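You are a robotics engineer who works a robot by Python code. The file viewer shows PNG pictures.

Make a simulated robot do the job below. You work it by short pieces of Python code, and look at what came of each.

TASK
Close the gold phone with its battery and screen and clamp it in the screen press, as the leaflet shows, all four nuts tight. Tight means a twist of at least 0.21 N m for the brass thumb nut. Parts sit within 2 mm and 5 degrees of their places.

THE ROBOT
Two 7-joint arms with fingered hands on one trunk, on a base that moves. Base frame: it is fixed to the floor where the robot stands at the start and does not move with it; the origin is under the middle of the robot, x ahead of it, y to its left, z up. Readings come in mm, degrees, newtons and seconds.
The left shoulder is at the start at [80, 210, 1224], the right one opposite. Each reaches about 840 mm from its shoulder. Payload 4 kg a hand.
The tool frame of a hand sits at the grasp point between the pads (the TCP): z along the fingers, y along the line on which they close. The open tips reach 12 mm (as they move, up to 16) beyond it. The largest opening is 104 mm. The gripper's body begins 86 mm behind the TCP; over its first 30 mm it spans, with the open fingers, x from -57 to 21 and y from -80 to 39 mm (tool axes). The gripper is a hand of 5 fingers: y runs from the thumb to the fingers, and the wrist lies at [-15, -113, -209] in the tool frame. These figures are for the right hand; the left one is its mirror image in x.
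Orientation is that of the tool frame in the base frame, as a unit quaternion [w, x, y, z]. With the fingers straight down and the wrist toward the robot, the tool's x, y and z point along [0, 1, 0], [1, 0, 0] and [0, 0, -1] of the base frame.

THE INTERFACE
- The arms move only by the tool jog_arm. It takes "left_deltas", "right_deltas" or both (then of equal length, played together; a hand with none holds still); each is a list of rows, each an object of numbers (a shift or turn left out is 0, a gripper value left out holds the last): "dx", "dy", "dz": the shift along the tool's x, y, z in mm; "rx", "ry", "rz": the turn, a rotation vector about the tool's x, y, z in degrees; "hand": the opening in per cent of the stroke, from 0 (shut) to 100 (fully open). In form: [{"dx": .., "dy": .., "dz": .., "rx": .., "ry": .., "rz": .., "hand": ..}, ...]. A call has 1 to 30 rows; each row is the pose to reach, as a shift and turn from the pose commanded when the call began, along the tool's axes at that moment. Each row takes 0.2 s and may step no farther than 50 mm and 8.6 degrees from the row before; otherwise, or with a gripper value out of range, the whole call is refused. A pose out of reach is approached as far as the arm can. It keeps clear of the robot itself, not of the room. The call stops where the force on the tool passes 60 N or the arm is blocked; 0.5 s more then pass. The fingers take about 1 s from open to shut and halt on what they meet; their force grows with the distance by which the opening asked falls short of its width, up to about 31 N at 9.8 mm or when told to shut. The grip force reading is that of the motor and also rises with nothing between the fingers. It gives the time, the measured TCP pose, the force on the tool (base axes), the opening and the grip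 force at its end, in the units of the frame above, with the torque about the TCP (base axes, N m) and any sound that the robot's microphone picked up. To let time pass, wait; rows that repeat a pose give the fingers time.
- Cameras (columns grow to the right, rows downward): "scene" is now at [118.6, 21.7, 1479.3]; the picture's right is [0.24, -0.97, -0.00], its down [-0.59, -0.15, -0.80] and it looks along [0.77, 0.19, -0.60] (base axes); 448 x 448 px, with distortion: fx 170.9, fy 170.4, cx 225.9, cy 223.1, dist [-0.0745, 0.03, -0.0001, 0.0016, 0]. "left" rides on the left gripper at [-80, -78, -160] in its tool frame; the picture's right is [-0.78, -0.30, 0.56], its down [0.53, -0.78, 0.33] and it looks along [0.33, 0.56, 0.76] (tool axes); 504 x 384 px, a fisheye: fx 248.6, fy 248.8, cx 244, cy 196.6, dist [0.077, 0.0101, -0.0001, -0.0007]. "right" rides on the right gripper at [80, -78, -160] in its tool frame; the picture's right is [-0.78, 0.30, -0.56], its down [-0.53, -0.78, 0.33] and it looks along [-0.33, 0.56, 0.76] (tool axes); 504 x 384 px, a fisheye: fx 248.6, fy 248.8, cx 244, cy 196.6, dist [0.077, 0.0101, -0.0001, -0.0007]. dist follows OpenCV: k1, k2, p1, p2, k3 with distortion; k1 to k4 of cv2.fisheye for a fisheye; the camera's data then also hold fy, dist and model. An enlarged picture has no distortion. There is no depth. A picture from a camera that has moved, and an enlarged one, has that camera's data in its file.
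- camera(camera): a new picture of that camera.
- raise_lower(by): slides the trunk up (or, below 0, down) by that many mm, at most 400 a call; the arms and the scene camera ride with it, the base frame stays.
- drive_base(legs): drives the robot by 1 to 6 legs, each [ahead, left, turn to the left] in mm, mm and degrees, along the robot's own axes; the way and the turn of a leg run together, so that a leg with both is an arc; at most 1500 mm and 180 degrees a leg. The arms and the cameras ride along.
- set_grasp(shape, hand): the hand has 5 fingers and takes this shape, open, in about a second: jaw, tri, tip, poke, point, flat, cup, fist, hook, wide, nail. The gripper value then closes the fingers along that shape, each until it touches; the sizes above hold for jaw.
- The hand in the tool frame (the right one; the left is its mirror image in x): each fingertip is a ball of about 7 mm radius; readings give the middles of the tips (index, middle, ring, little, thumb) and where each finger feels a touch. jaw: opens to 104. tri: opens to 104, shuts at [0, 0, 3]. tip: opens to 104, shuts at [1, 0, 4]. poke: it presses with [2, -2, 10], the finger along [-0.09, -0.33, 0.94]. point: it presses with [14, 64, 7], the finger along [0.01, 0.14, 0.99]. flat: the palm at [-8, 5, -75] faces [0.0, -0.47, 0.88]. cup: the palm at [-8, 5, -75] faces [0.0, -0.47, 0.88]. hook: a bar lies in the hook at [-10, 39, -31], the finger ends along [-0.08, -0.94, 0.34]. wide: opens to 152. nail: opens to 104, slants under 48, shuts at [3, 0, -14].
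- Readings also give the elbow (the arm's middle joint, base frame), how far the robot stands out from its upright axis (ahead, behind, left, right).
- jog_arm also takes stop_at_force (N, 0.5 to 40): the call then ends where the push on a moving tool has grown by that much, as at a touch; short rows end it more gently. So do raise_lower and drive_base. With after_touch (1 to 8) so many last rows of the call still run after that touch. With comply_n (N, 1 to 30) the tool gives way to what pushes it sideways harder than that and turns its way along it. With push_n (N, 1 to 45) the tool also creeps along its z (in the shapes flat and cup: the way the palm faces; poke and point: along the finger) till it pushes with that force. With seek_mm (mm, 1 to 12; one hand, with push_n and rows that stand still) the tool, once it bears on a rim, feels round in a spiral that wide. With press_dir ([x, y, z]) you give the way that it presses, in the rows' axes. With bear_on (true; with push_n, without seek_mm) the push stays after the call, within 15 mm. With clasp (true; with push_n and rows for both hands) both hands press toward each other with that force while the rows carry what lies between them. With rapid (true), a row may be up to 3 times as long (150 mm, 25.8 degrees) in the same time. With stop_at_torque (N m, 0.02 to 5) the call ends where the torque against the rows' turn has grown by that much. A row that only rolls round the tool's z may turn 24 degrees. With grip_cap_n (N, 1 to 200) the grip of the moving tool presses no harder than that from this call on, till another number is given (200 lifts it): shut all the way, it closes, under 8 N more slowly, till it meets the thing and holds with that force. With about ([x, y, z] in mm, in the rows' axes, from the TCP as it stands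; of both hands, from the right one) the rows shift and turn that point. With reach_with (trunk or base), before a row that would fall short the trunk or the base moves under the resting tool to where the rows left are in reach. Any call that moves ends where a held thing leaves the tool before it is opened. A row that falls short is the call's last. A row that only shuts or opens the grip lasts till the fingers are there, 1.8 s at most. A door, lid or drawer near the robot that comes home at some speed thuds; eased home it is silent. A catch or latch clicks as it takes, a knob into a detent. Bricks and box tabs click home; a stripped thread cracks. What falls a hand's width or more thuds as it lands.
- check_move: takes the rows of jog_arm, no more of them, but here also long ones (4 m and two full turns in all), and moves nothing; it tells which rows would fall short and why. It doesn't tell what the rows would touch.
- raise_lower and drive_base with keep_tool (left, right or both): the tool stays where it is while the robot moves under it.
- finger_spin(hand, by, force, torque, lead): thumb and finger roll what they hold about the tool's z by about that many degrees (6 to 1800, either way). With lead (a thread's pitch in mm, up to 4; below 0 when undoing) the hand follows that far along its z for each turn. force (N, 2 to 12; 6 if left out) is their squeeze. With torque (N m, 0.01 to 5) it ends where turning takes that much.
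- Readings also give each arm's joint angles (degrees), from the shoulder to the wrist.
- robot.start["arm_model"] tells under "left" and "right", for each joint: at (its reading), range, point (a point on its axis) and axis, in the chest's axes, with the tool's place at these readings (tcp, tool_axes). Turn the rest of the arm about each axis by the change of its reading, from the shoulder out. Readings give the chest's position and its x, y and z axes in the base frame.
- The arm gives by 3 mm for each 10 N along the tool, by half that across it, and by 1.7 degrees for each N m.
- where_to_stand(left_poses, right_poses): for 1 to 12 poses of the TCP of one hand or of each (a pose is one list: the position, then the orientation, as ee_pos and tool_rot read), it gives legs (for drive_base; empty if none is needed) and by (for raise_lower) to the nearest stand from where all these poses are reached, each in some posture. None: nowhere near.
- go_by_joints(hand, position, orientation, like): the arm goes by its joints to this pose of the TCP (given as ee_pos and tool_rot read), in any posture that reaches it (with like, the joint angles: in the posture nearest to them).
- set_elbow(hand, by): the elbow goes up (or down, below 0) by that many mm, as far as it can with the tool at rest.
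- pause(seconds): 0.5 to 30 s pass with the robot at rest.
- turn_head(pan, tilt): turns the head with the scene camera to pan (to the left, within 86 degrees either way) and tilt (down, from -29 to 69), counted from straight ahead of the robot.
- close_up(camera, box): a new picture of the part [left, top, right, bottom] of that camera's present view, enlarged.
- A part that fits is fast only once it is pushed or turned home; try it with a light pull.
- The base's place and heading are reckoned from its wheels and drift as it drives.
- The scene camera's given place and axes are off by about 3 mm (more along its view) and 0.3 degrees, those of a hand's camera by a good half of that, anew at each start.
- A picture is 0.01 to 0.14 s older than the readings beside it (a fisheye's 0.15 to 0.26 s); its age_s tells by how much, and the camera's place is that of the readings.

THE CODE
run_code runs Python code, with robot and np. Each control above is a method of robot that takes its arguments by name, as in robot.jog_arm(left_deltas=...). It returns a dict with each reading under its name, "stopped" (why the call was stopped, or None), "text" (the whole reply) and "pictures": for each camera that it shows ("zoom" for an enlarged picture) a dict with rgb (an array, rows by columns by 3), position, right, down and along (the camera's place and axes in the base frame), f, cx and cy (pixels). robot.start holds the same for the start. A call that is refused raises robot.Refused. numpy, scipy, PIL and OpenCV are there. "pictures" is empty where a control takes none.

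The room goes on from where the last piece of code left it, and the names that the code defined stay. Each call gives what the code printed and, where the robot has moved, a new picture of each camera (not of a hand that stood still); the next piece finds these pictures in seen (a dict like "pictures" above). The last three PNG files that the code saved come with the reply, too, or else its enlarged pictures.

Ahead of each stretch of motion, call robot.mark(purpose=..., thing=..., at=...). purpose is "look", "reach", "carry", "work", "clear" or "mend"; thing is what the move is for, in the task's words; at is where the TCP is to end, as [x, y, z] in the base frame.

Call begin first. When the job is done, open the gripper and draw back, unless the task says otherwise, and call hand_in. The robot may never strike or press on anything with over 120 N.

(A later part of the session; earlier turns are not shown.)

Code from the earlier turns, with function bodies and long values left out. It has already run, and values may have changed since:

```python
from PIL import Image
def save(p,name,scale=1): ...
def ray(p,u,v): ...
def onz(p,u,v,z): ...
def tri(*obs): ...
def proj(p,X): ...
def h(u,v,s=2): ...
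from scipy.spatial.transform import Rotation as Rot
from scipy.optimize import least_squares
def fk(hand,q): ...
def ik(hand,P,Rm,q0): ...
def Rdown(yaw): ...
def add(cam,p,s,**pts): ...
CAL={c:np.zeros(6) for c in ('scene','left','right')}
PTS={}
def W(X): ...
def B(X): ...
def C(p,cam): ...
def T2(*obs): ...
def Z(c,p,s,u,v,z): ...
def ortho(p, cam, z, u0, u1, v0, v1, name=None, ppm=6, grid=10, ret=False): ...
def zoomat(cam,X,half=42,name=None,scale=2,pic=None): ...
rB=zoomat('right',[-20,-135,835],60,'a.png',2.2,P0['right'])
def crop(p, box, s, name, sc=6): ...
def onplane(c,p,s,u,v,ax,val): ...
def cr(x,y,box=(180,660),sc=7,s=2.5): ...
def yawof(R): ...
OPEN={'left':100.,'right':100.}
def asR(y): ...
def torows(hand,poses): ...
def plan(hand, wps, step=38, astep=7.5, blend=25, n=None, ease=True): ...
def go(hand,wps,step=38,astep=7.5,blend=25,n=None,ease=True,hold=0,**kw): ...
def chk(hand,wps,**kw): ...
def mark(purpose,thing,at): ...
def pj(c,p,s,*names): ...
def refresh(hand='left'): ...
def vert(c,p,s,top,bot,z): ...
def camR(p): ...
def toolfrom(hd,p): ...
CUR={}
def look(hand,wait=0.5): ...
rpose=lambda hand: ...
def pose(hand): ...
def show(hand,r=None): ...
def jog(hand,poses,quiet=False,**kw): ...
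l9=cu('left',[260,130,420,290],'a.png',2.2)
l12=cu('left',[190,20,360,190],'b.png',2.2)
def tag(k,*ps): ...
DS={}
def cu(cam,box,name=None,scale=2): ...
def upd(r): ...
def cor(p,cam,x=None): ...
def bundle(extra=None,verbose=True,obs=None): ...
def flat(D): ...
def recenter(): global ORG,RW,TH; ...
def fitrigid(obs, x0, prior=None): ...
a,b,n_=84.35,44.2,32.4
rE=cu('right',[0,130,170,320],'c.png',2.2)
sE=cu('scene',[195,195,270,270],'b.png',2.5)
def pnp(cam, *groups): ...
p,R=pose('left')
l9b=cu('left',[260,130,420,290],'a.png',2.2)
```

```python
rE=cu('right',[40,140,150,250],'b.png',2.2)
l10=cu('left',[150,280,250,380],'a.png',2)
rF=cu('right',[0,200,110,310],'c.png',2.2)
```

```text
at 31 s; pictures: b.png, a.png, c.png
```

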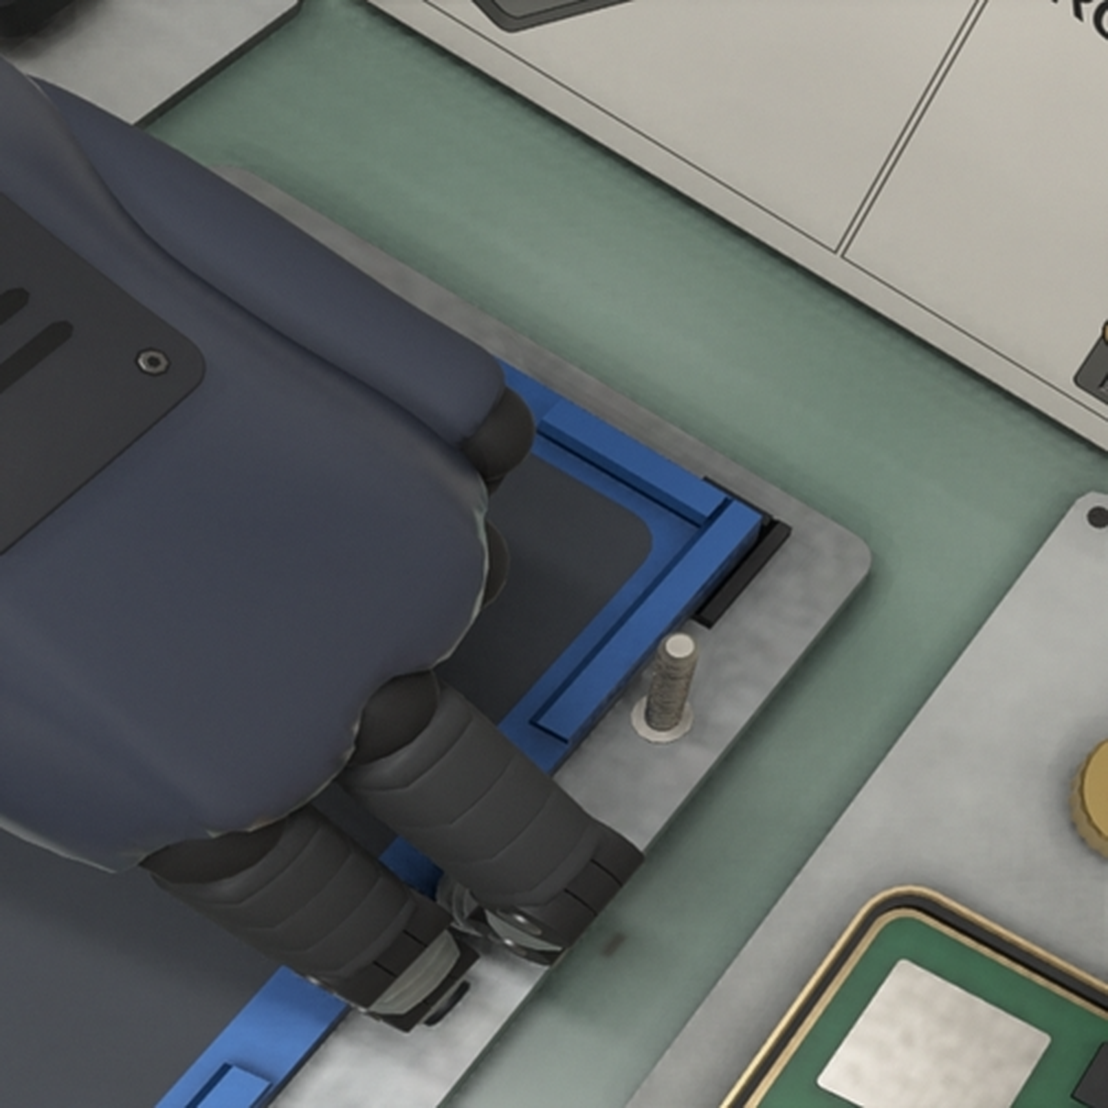

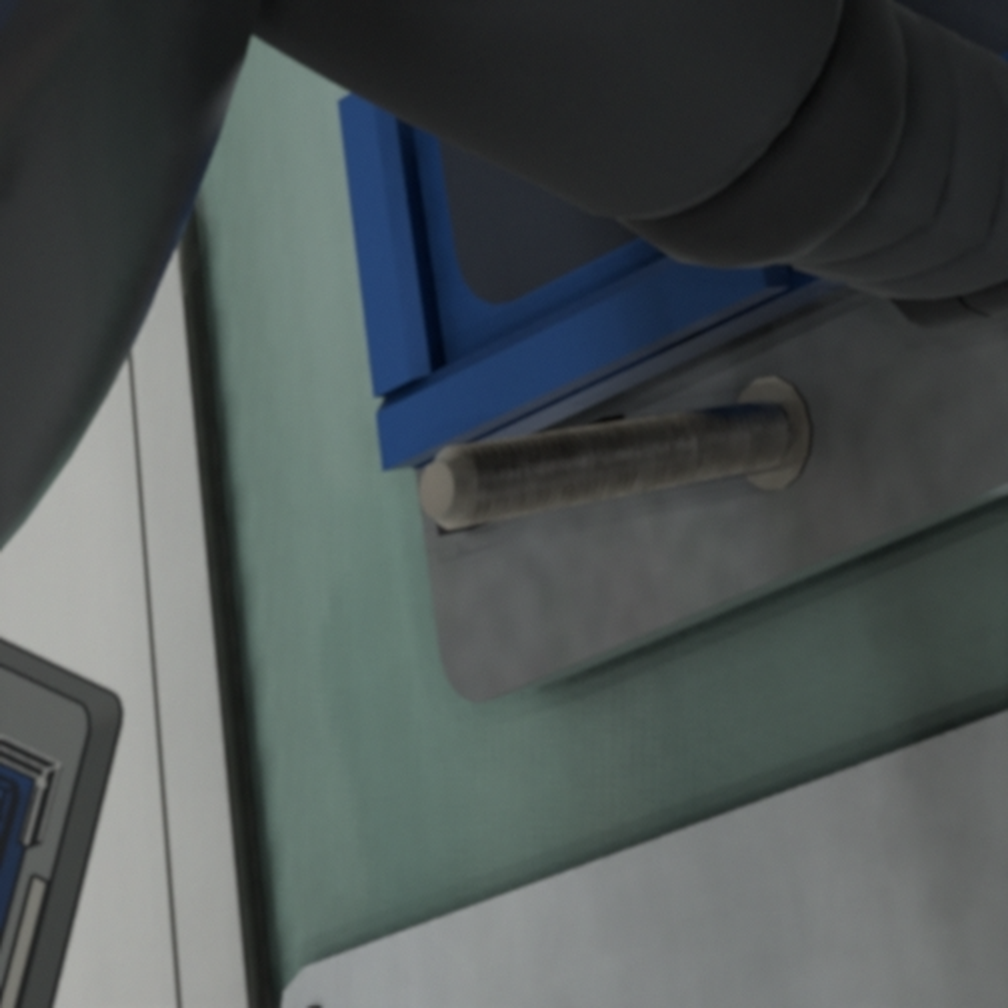

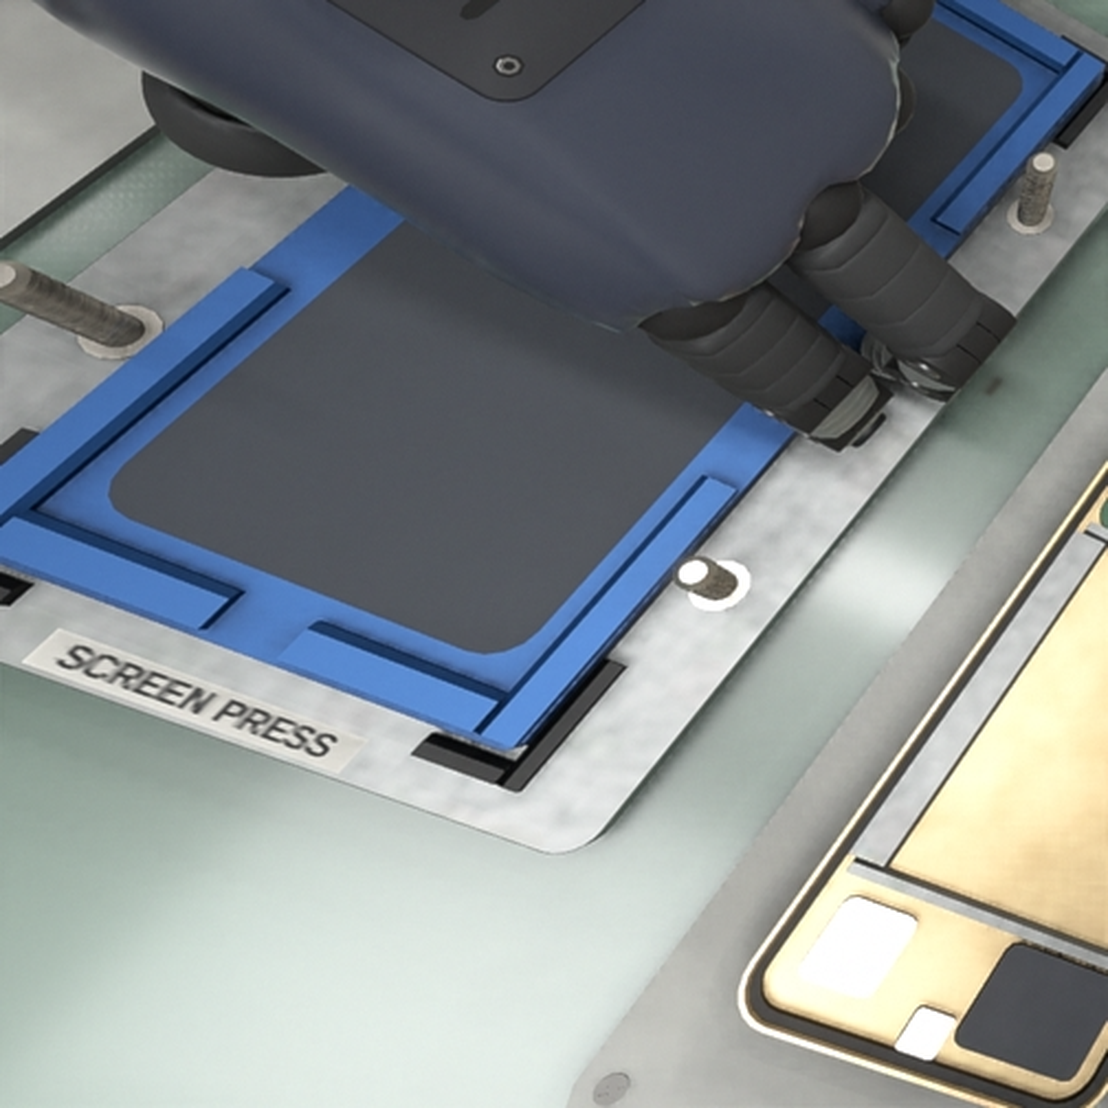

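```python
pnp('left',(l9b,2.2,dict(tFL=(346,942),bFL=(483,974),lab1=(474,246),lab2=(517,219),gFL=(852,761))),(l10,2,dict(tBL=(437,490),bBL=(772,432))))
pnp('right',(rE,2.2,dict(tBR=(680,645),RBL=(1098,516),bBR=(662,718))),(rF,2.2,dict(tFR=(691,573),bFR=(718,585),RFL=(611,1089),bFL=(120,332))))
x=fitrigid([('left',l9b,2.2,(315,129),(-a,-b,0)),('left',l9b,2.2,(739,723),(-a,b,0)),('left',l9b,2.2,(269,948),(-n_,b,0)),('left',l10,2,(384,470),(a,b,0)),
 ('right',rE,2.2,(762,517),(a,-b,0)),('right',rE,2.2,(568,738),(n_,-b,0)),('right',rF,2.2,(736,488),(-n_,-b,0)),('right',rF,2.2,(241,267),(-n_,b,0)),('right',rF,2.2,(514,746),(-a,-b,0))],[0,0,850,0,0,0])
```

```text
left pnp [ 0.11 -1.33  0.88  0.09 -0.02 -0.06] res [0.3  0.18 0.16 0.07 0.33 0.11 0.06]
right pnp [0.04 0.12 1.04 0.01 0.03 0.02] res [0.17 0.05 0.04 0.32 0.15 0.11 0.03]

pose [  0.95  -0.76 848.98  -0.21  -1.33  -0.12] res [0.21 0.49 0.33 0.16 0.52 0.38 0.08 0.38 0.24]
at 31 s; pictures: none, as the robot has not moved
```

```python
p,R=pose('left')
r=go('left',[(p+[-1.4,0.8,-1.0],R)],n=2,ease=False)
look('left'); l9b=cu('left',[260,130,420,290],'a.png',2.2)
rE=cu('right',[40,140,150,250],'b.png',2.2)
l10=cu('left',[150,280,250,380],None,2)
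rF=cu('right',[0,200,110,310],'c.png',2.2)
```

```text
left read [ -3.33  -0.45 845.9 ] yaw -90.19 [ 0.4  -0.32] gap 87.2 grip 20.3 F [2.1  0.04 0.  ] T [-0.12 -0.04  0.02] t 31.8
   left_fingertips: [[-9.4, 50.1, 4.3], [8.3, 49.6, 4.2], [24.3, -4.2, -66.3], [36.7, -5.5, -71.1], [0.0, -49.8, 3.8]]
   left_touch: [[-9.2, 44.8, 3.3], [9.3, 46.6, 5.9], -, -, [0.1, -45.0, 2.1]]
left by camera [ -3.82   0.12 845.48] yaw -90.09 [ 0.38 -0.25]
at 32 s; pictures: scene, a.png, b.png, c.png
```

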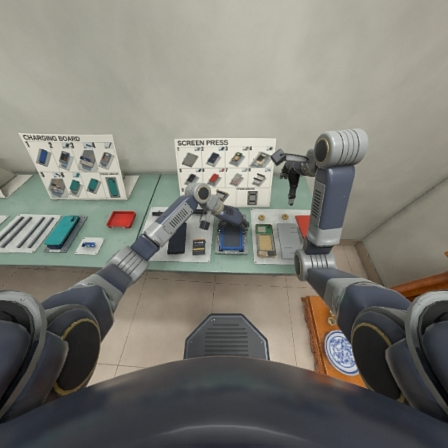

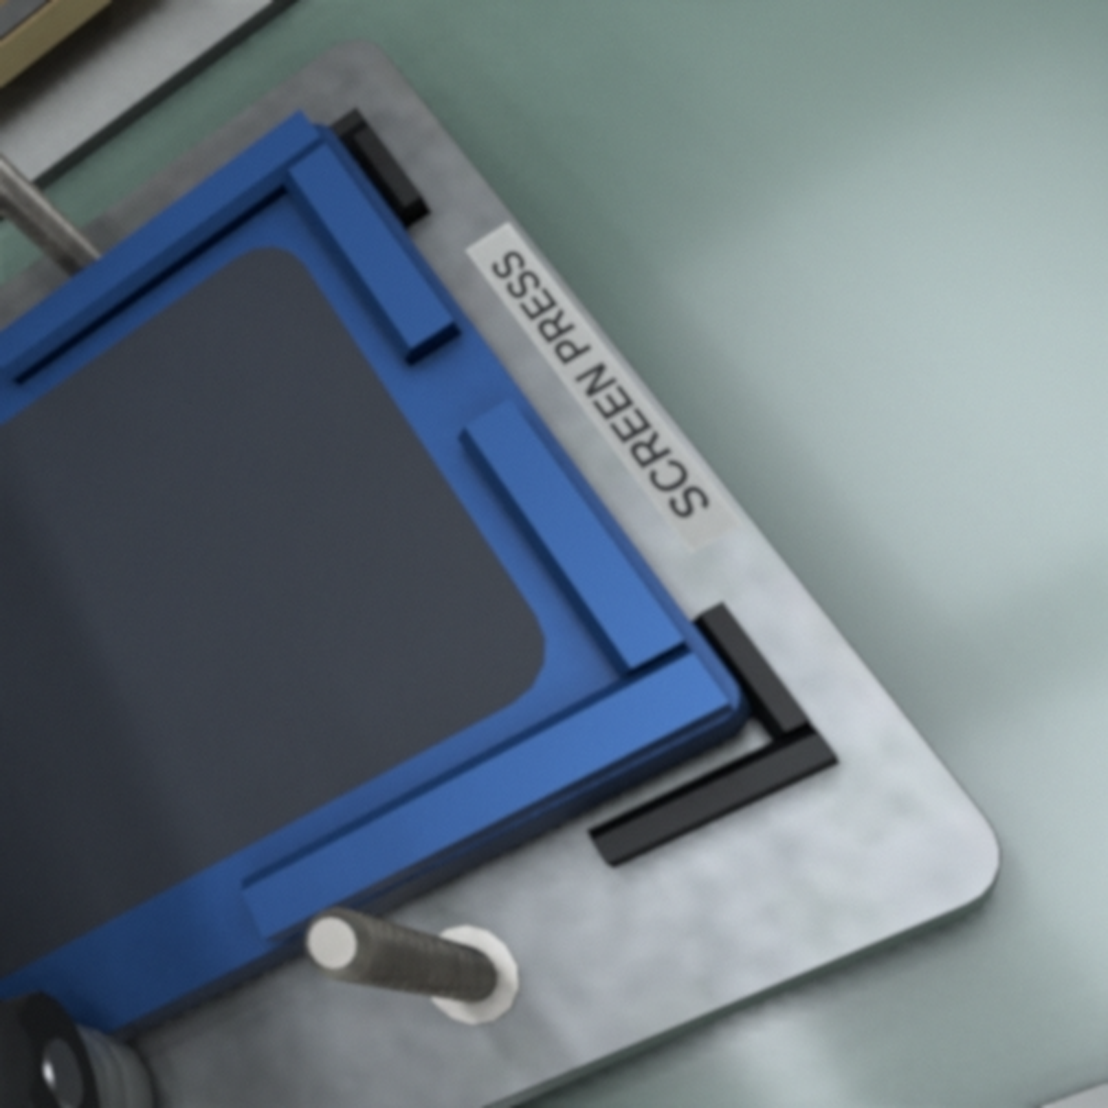

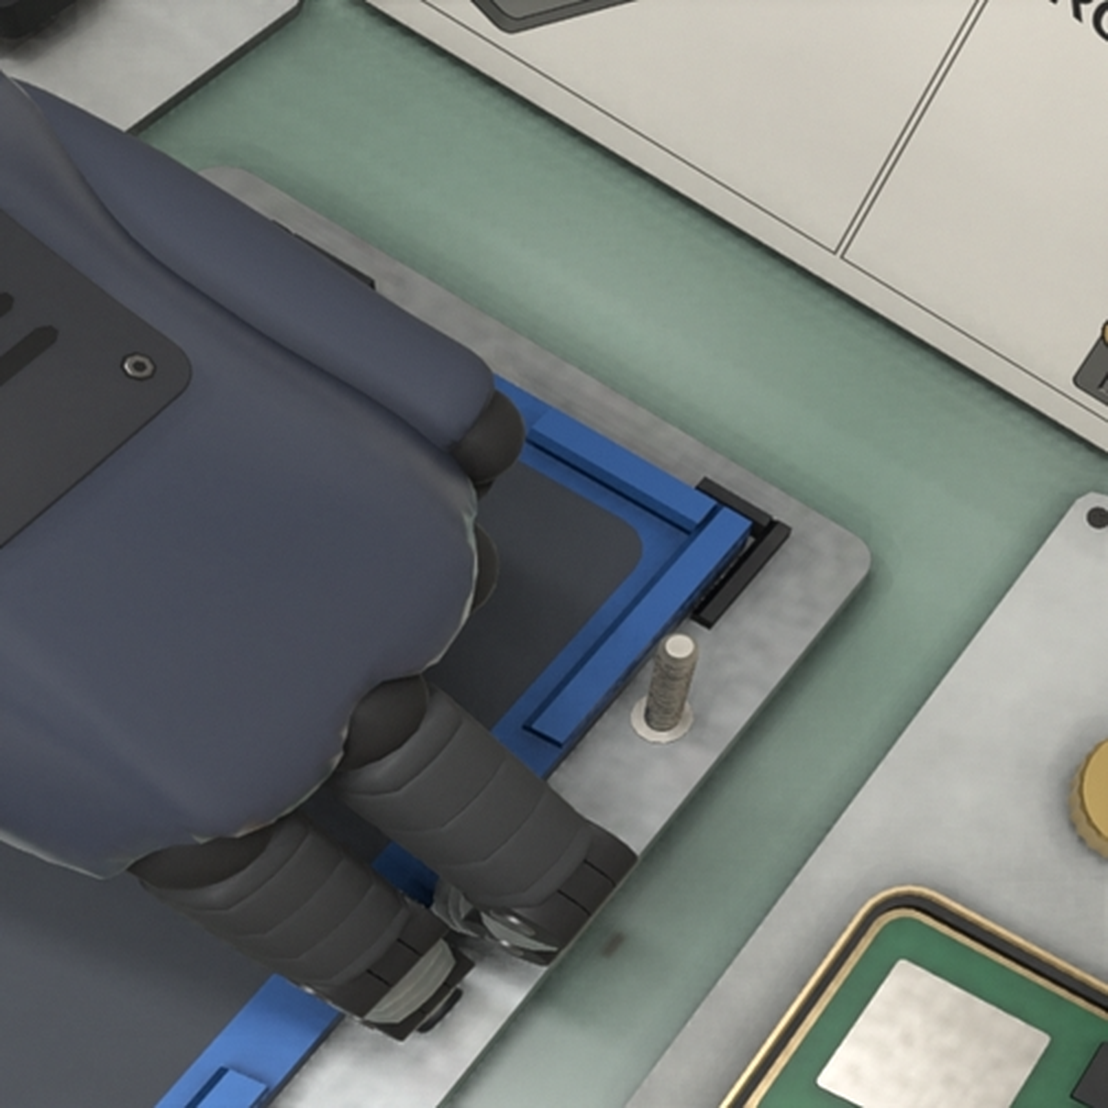

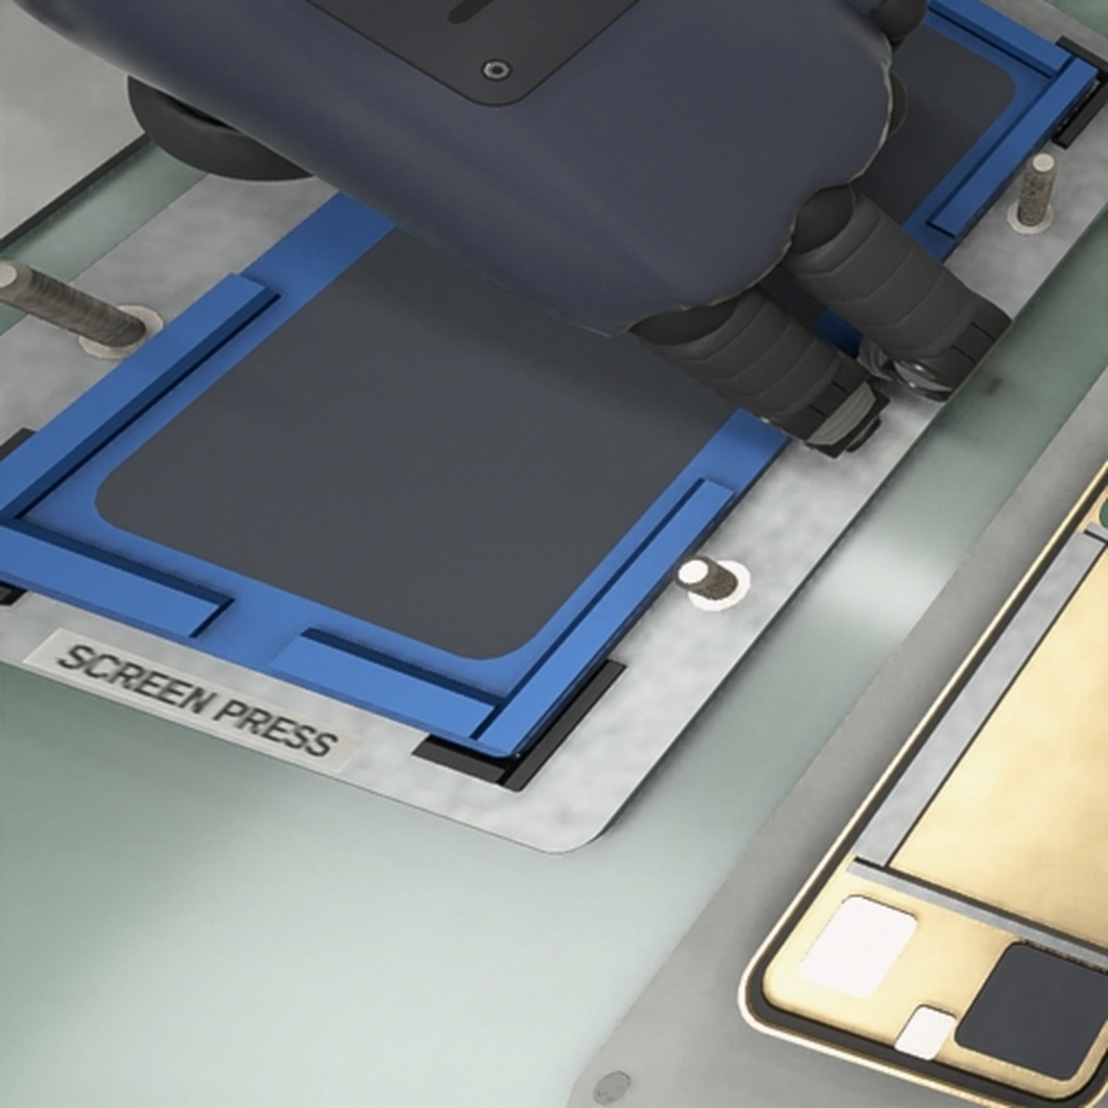

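```python
pnp('left',(l9b,2.2,dict(tFL=(331,943),bFL=(472,974),lab1=(466,250),lab2=(509,222),gFL=(838,762))))
pnp('right',(rE,2.2,dict(tBR=(680,645),RBL=(1098,516),bBR=(662,718))),(rF,2.2,dict(tFR=(691,573),bFR=(718,585),RFL=(611,1089),bFL=(120,332))))
x=fitrigid([('left',l9b,2.2,(301,109),(-a,-b,0)),('left',l9b,2.2,(735,700),(-a,b,0)),('left',l9b,2.2,(266,940),(-n_,b,0)),
 ('right',rE,2.2,(750,523),(a,-b,0)),('right',rE,2.2,(561,743),(n_,-b,0)),('right',rF,2.2,(733,491),(-n_,-b,0)),('right',rF,2.2,(230,272),(-n_,b,0)),('right',rF,2.2,(509,753),(-a,-b,0))],[0,0,850,0,0,0])
```

```text
left pnp [-0.82  0.26  0.1   0.01 -0.03  0.01] res [0.18 0.18 0.23 0.09 0.25]
right pnp [-0.08  0.19  1.28 -0.    0.03  0.02] res [0.16 0.02 0.04 0.34 0.14 0.11 0.03]

pose [ -0.37  -0.53 849.15  -0.3    1.4    0.48] res [0.13 0.61 0.36 0.22 0.33 0.13 0.36 0.3 ]
at 32 s; pictures: none, as the robot has not moved
```

```python
p,R=pose('left')
mark('clear','blue mould',p+[0,0,60])
r=jog('left',[(p+[0.3,0.5,0],R,86),(p+[0.3,0.5,0],R,92),(p+[0.3,0.5,0.5],R,100),(p+[0.3,0.5,2],R,100),(p+[0.3,0.5,12],R,100),(p+[0.3,0.5,30],R,100)])
look('left'); l9b=cu('left',[260,130,420,290],'a.png',2.2)
rE=cu('right',[40,140,150,250],'b.png',2.2)
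rF=cu('right',[0,200,110,310],'c.png',2.2)
```

```text
left read [ -3.5    2.81 874.6 ] yaw -90.19 [0.27 0.18] gap 101.5 grip 0.0 F [ 0.49  0.11 -0.3 ] T [ 0.02 -0.02  0.02] t 34.4
   left_fingertips: [[-9.4, 57.7, 3.3], [8.2, 58.5, 4.3], [25.0, -6.4, -55.1], [36.3, -7.0, -61.9], [0.3, -59.1, 1.9]]
left by camera [ -3.92   2.12 875.11] yaw -90.10 [0.27 0.12]
at 34 s; pictures: scene, left, a.png, b.png, c.png
```

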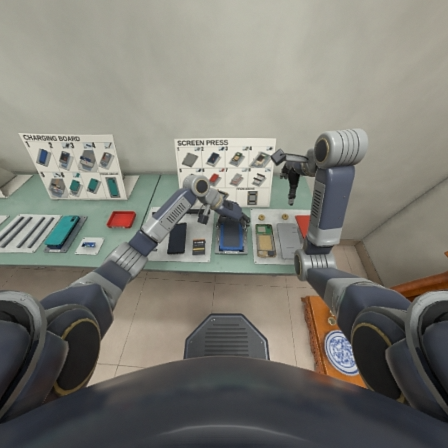

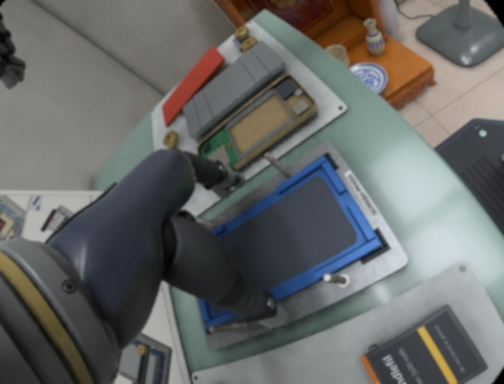

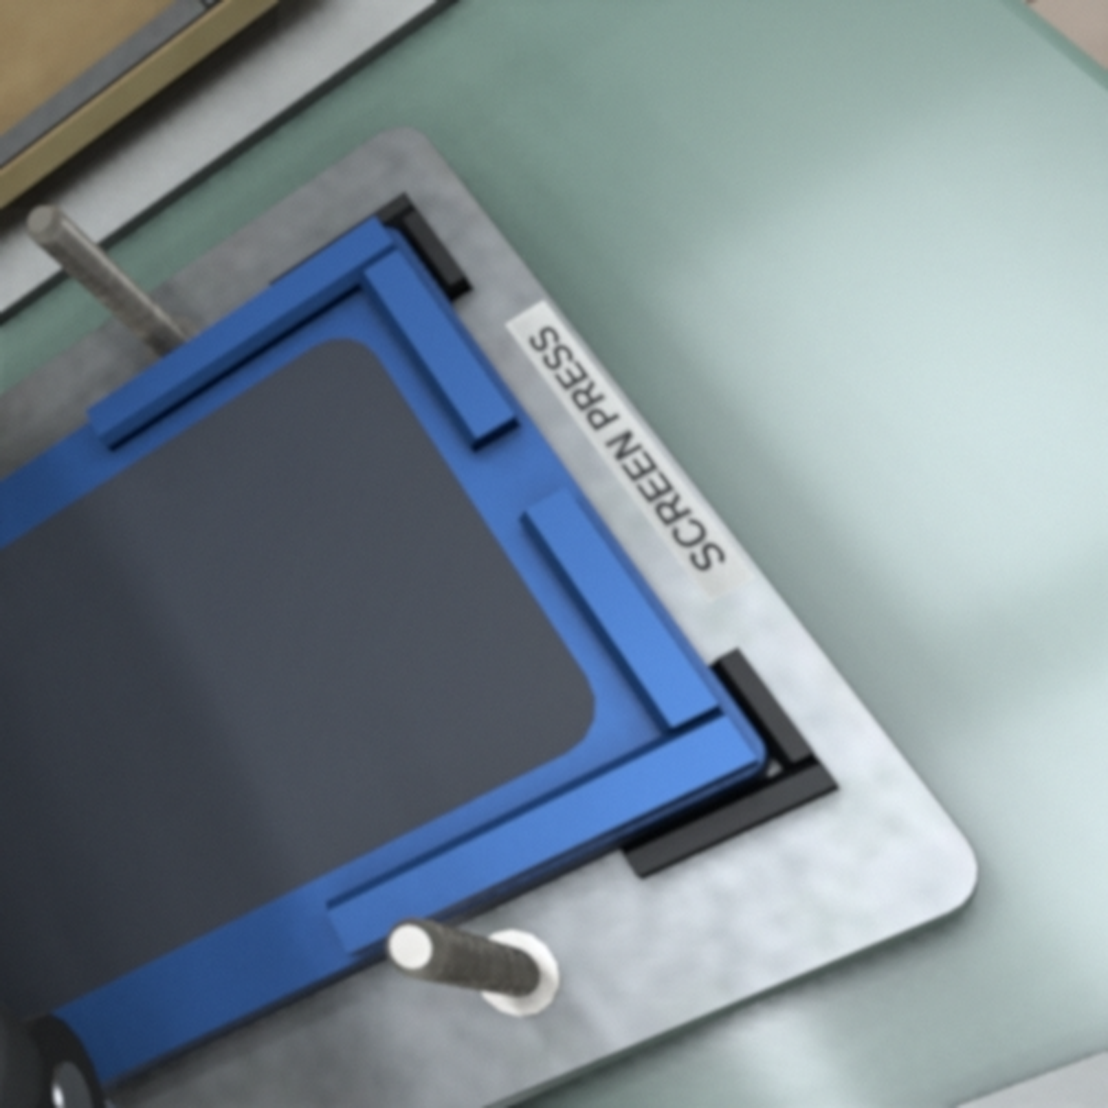

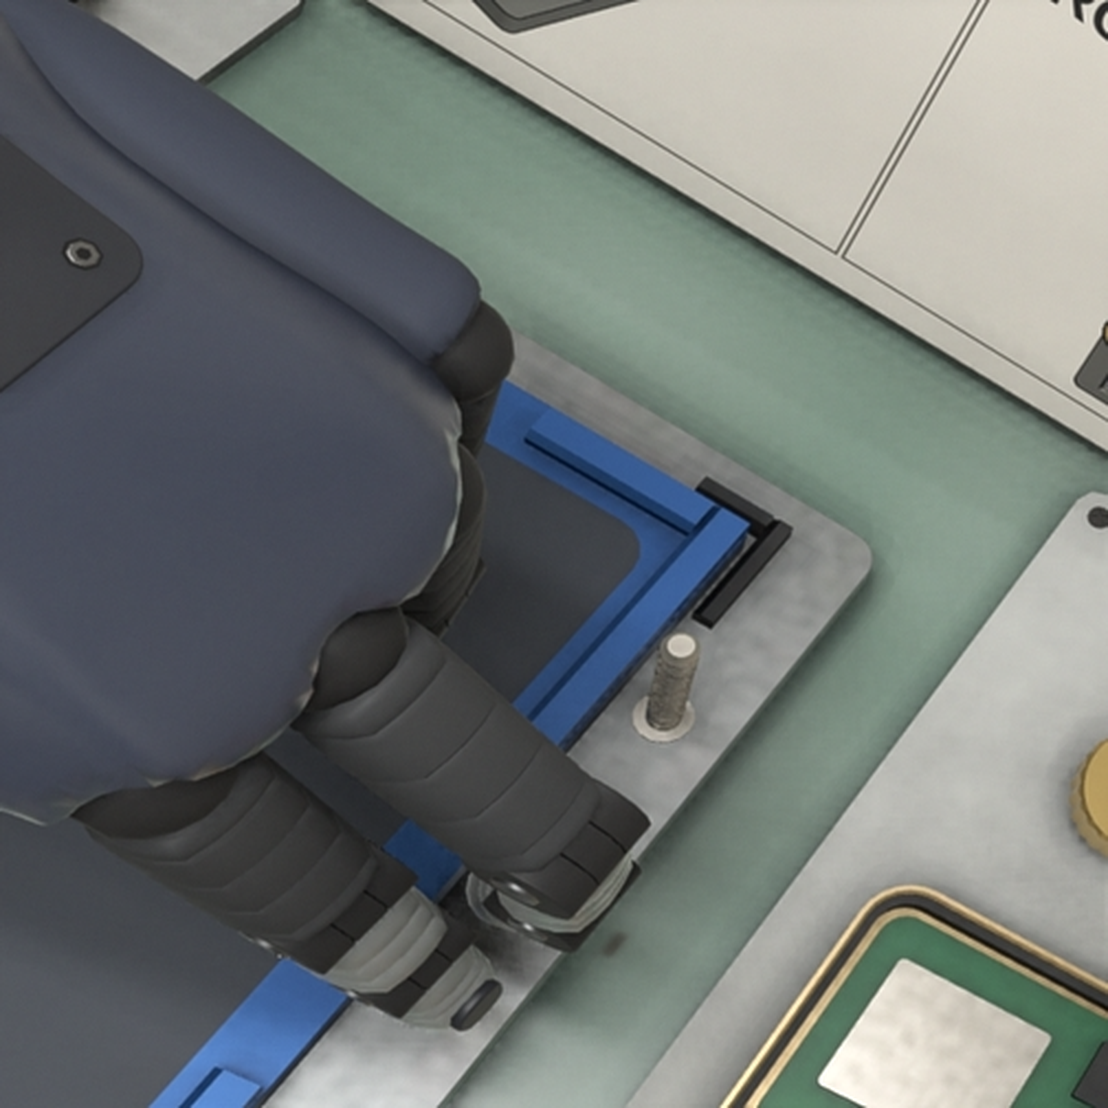

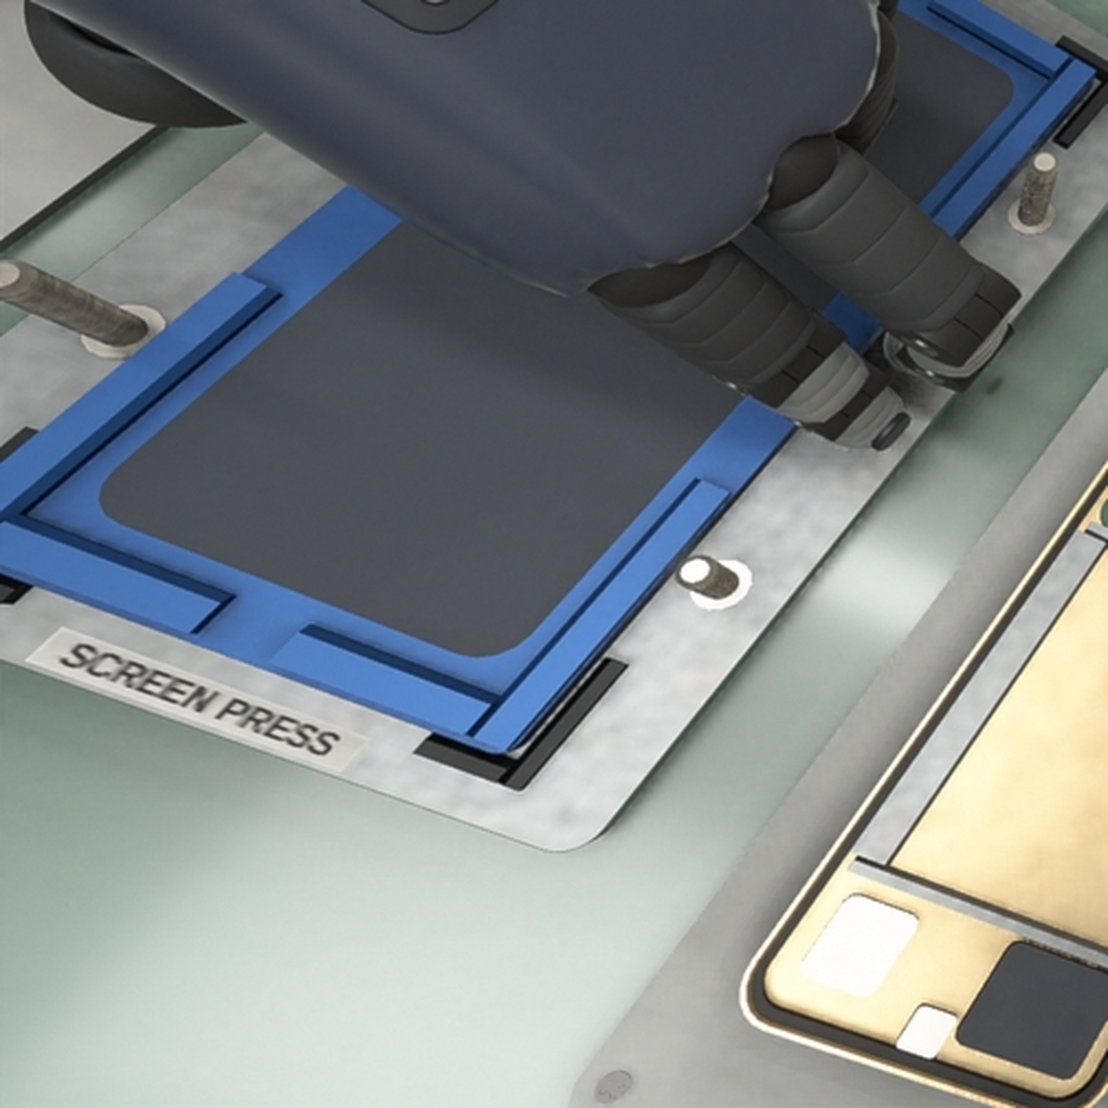

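```python
pnp('left',(l9b,2.2,dict(tFL=(411,945),bFL=(518,972),lab1=(505,323),lab2=(542,300),gFL=(839,788),tFR=(43,223))))
pnp('right',(rE,2.2,dict(tBR=(681,645),RBL=(1098,516),bBR=(663,718))),(rF,2.2,dict(tFR=(694,572),bFR=(720,584),RFL=(614,1086),bFL=(122,331))))
x=fitrigid([('left',l9b,2.2,(377,216),(-a,-b,0)),('left',l9b,2.2,(758,760),(-a,b,0)),('left',l9b,2.2,(349,955),(-n_,b,0)),('left',l9b,2.2,(87,411),(-n_,-b,0)),
 ('right',rE,2.2,(748,523),(a,-b,0)),('right',rF,2.2,(728,490),(-n_,-b,0)),('right',rF,2.2,(232,271),(-n_,b,0)),('right',rF,2.2,(501,750),(-a,-b,0))],[0,0,850,0,0,0])
MOULD=x
for n in ('baBL','baBR','baFL','baFR','bcon','scam','pcon','pl1','pl4','pr1','pr3','n1','n2','n3','n4','b1L','b1R','b2L','b2R'): print(n,W(PTS[n]),end='; ')
print()
# phone rim height from the side view
A=ortho(rB,'right',840,-120,55,-185,-92,None,ppm=6); Bb=ortho(l12,'left',840,-120,55,-185,-92,None,ppm=6)
I=Image.new('RGB',(A.width*2,A.height)); I.paste(A,(0,0)); I.paste(Bb,(A.width,0)); I.save('a.png')
```

```text
left pnp [ 0.61  0.78  1.54 -0.01 -0.02  0.07] res [0.32 0.2  0.26 0.28 0.49 0.23]
right pnp [-0.06  0.02  0.56 -0.02  0.04  0.02] res [0.12 0.07 0.08 0.24 0.18 0.14 0.2 ]

pose [ -0.51   0.57 847.33  -0.59  -0.05  -0.1 ] res [0.26 0.29 0.34 0.12 0.2  0.43 0.18 0.23]
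baBL [-41.27 158.32 838.37]; baBR [-36.37 108.23 838.38]; baFL [-110.14  150.91  838.11]; baFR [-105.32  101.81  837.31]; bcon [-40.56 134.29 838.49]; scam [ 35.13 247.51 837.57]; pcon [  -3.54 -137.6   837.93]; pl1 [ -93.85 -197.65  842.31]; pl4 [  24.33 -197.74  841.89]; pr1 [ -93.98 -280.16  841.11]; pr3 [   2.43 -279.77  841.84]; n1 [  81.77 -134.63  839.76]; n2 [  88.54 -242.62  840.39]; n3 [ -98.96 -304.13  839.61]; n4 [-103.16 -358.92  839.9 ]; b1L [107.33 214.45 841.63]; b1R [106.42 108.61 842.07]; b2L [ 87.32 357.6  840.91]; b2R [ 87.71 251.36 841.21];
at 34 s; pictures: a.png
```

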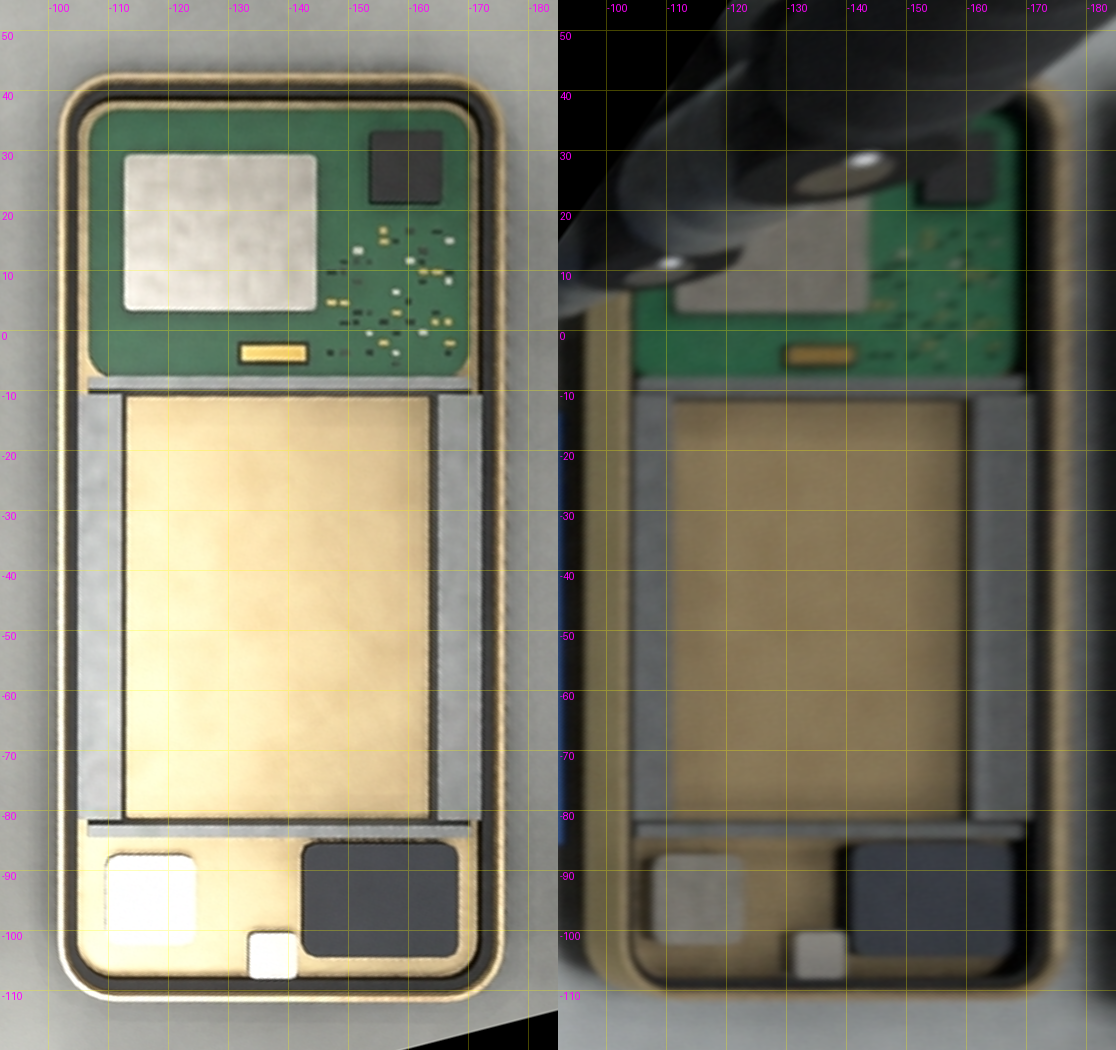

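```python
def jog2(pl,pr,quiet=False,**kw):
    n=max(len(pl),len(pr)); pl=pl+[pl[-1]]*(n-len(pl)); pr=pr+[pr[-1]]*(n-len(pr))
    r=upd(robot.jog_arm(left_deltas=torows('left',pl),right_deltas=torows('right',pr),**kw))
    for hd,ps in (('left',pl),('right',pr)):
        if ps[-1][2] is not None: OPEN[hd]=float(ps[-1][2])
        if r['stopped']: CUR.pop(hd,None)
        else: CUR[hd]=(np.array(ps[-1][0],float),ps[-1][1])
    show('left'); show('right',r); return r
look('right',0)
mark('reach','gold phone',[-34.5,-138.8,875])
r=upd(robot.set_grasp(shape='tri',hand='right'))
r=jog2(plan('left',[([-3,3,912],-90),([5,120,935],-90),([10,210,935],-90)]),plan('right',[([-34.5,-138.8,925],90,88),([-34.5,-138.8,875],90,88)]))
look('left'); pr_=look('right',0)
r3=cu('right',[80,130,240,290],'a.png',2.2)
```

```text
right by camera [  25.56 -174.17 1064.88] yaw 1.61 [-0.23  0.07]
left read [ 12.91 212.02 933.8 ] yaw -90.19 [-0.38 -0.15] gap 101.5 grip 0.1 F [-0.56 -0.51  0.6 ] T [ 0.01 -0.    0.  ] t 39.5
right read [ -34.9  -139.04  876.2 ] yaw 89.92 [-0.02 -0.11] gap 90.4 grip 0.0 F [0.03 0.31 0.1 ] T [-0.04 -0.02  0.03] t 39.5
   right_fingertips: [[8.6, 53.9, 4.6], [-7.4, 54.4, 3.6], [-24.8, -8.4, -54.4], [-36.7, -9.1, -62.7], [-0.2, -53.1, 2.4]]
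left by camera [ 11.06 213.4  932.77] yaw -90.22 [-0.26  0.05]
right by camera [ -34.87 -139.12  877.38] yaw 89.83 [ 0.15 -0.17]
at 40 s; pictures: scene, right, left, a.png
```

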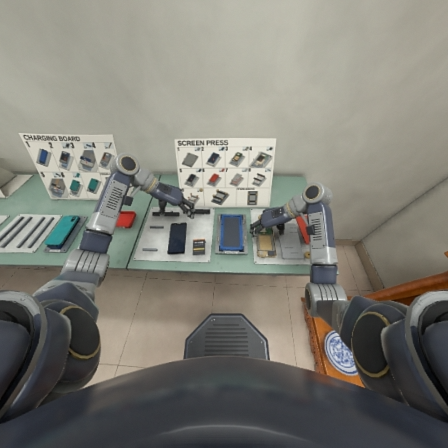

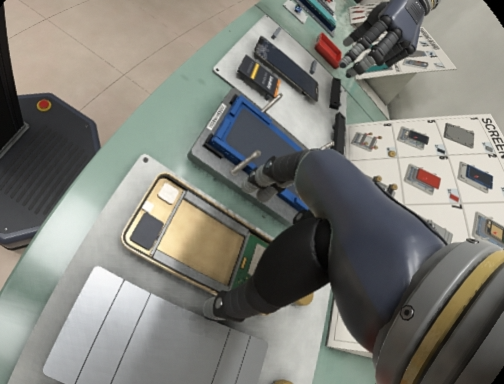

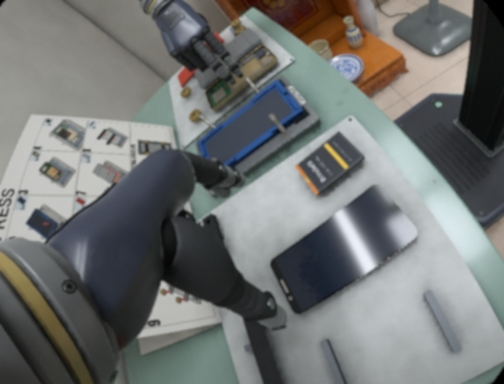

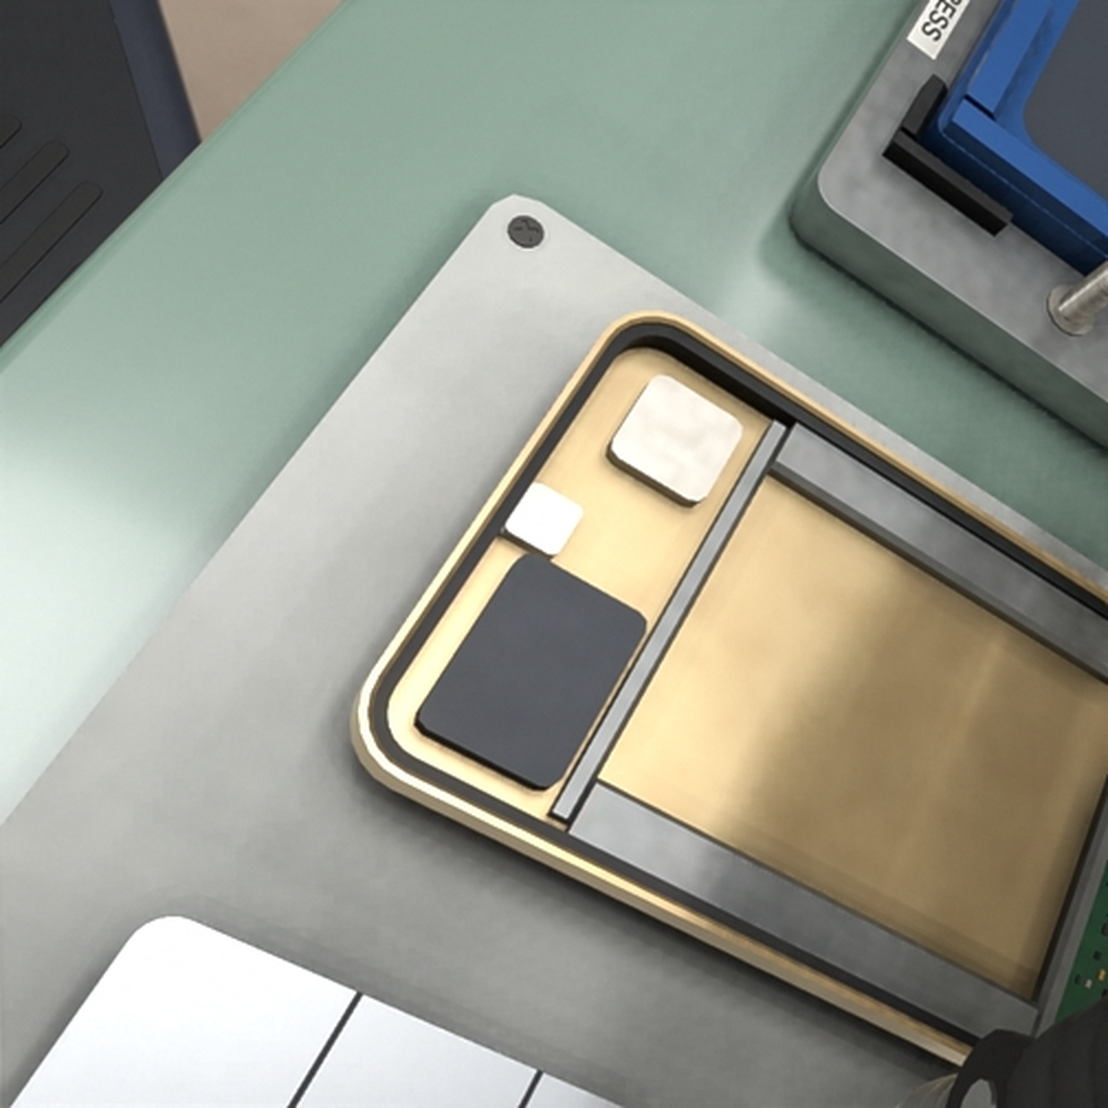

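```python
r4=cu('right',[180,30,320,170],'a.png',2.2)
l13=cu('left',[185,60,325,200],'b.png',2.2)
l14=cu('left',[255,150,435,330],'c.png',2.2)
```

```text
at 40 s; pictures: a.png, b.png, c.png
```

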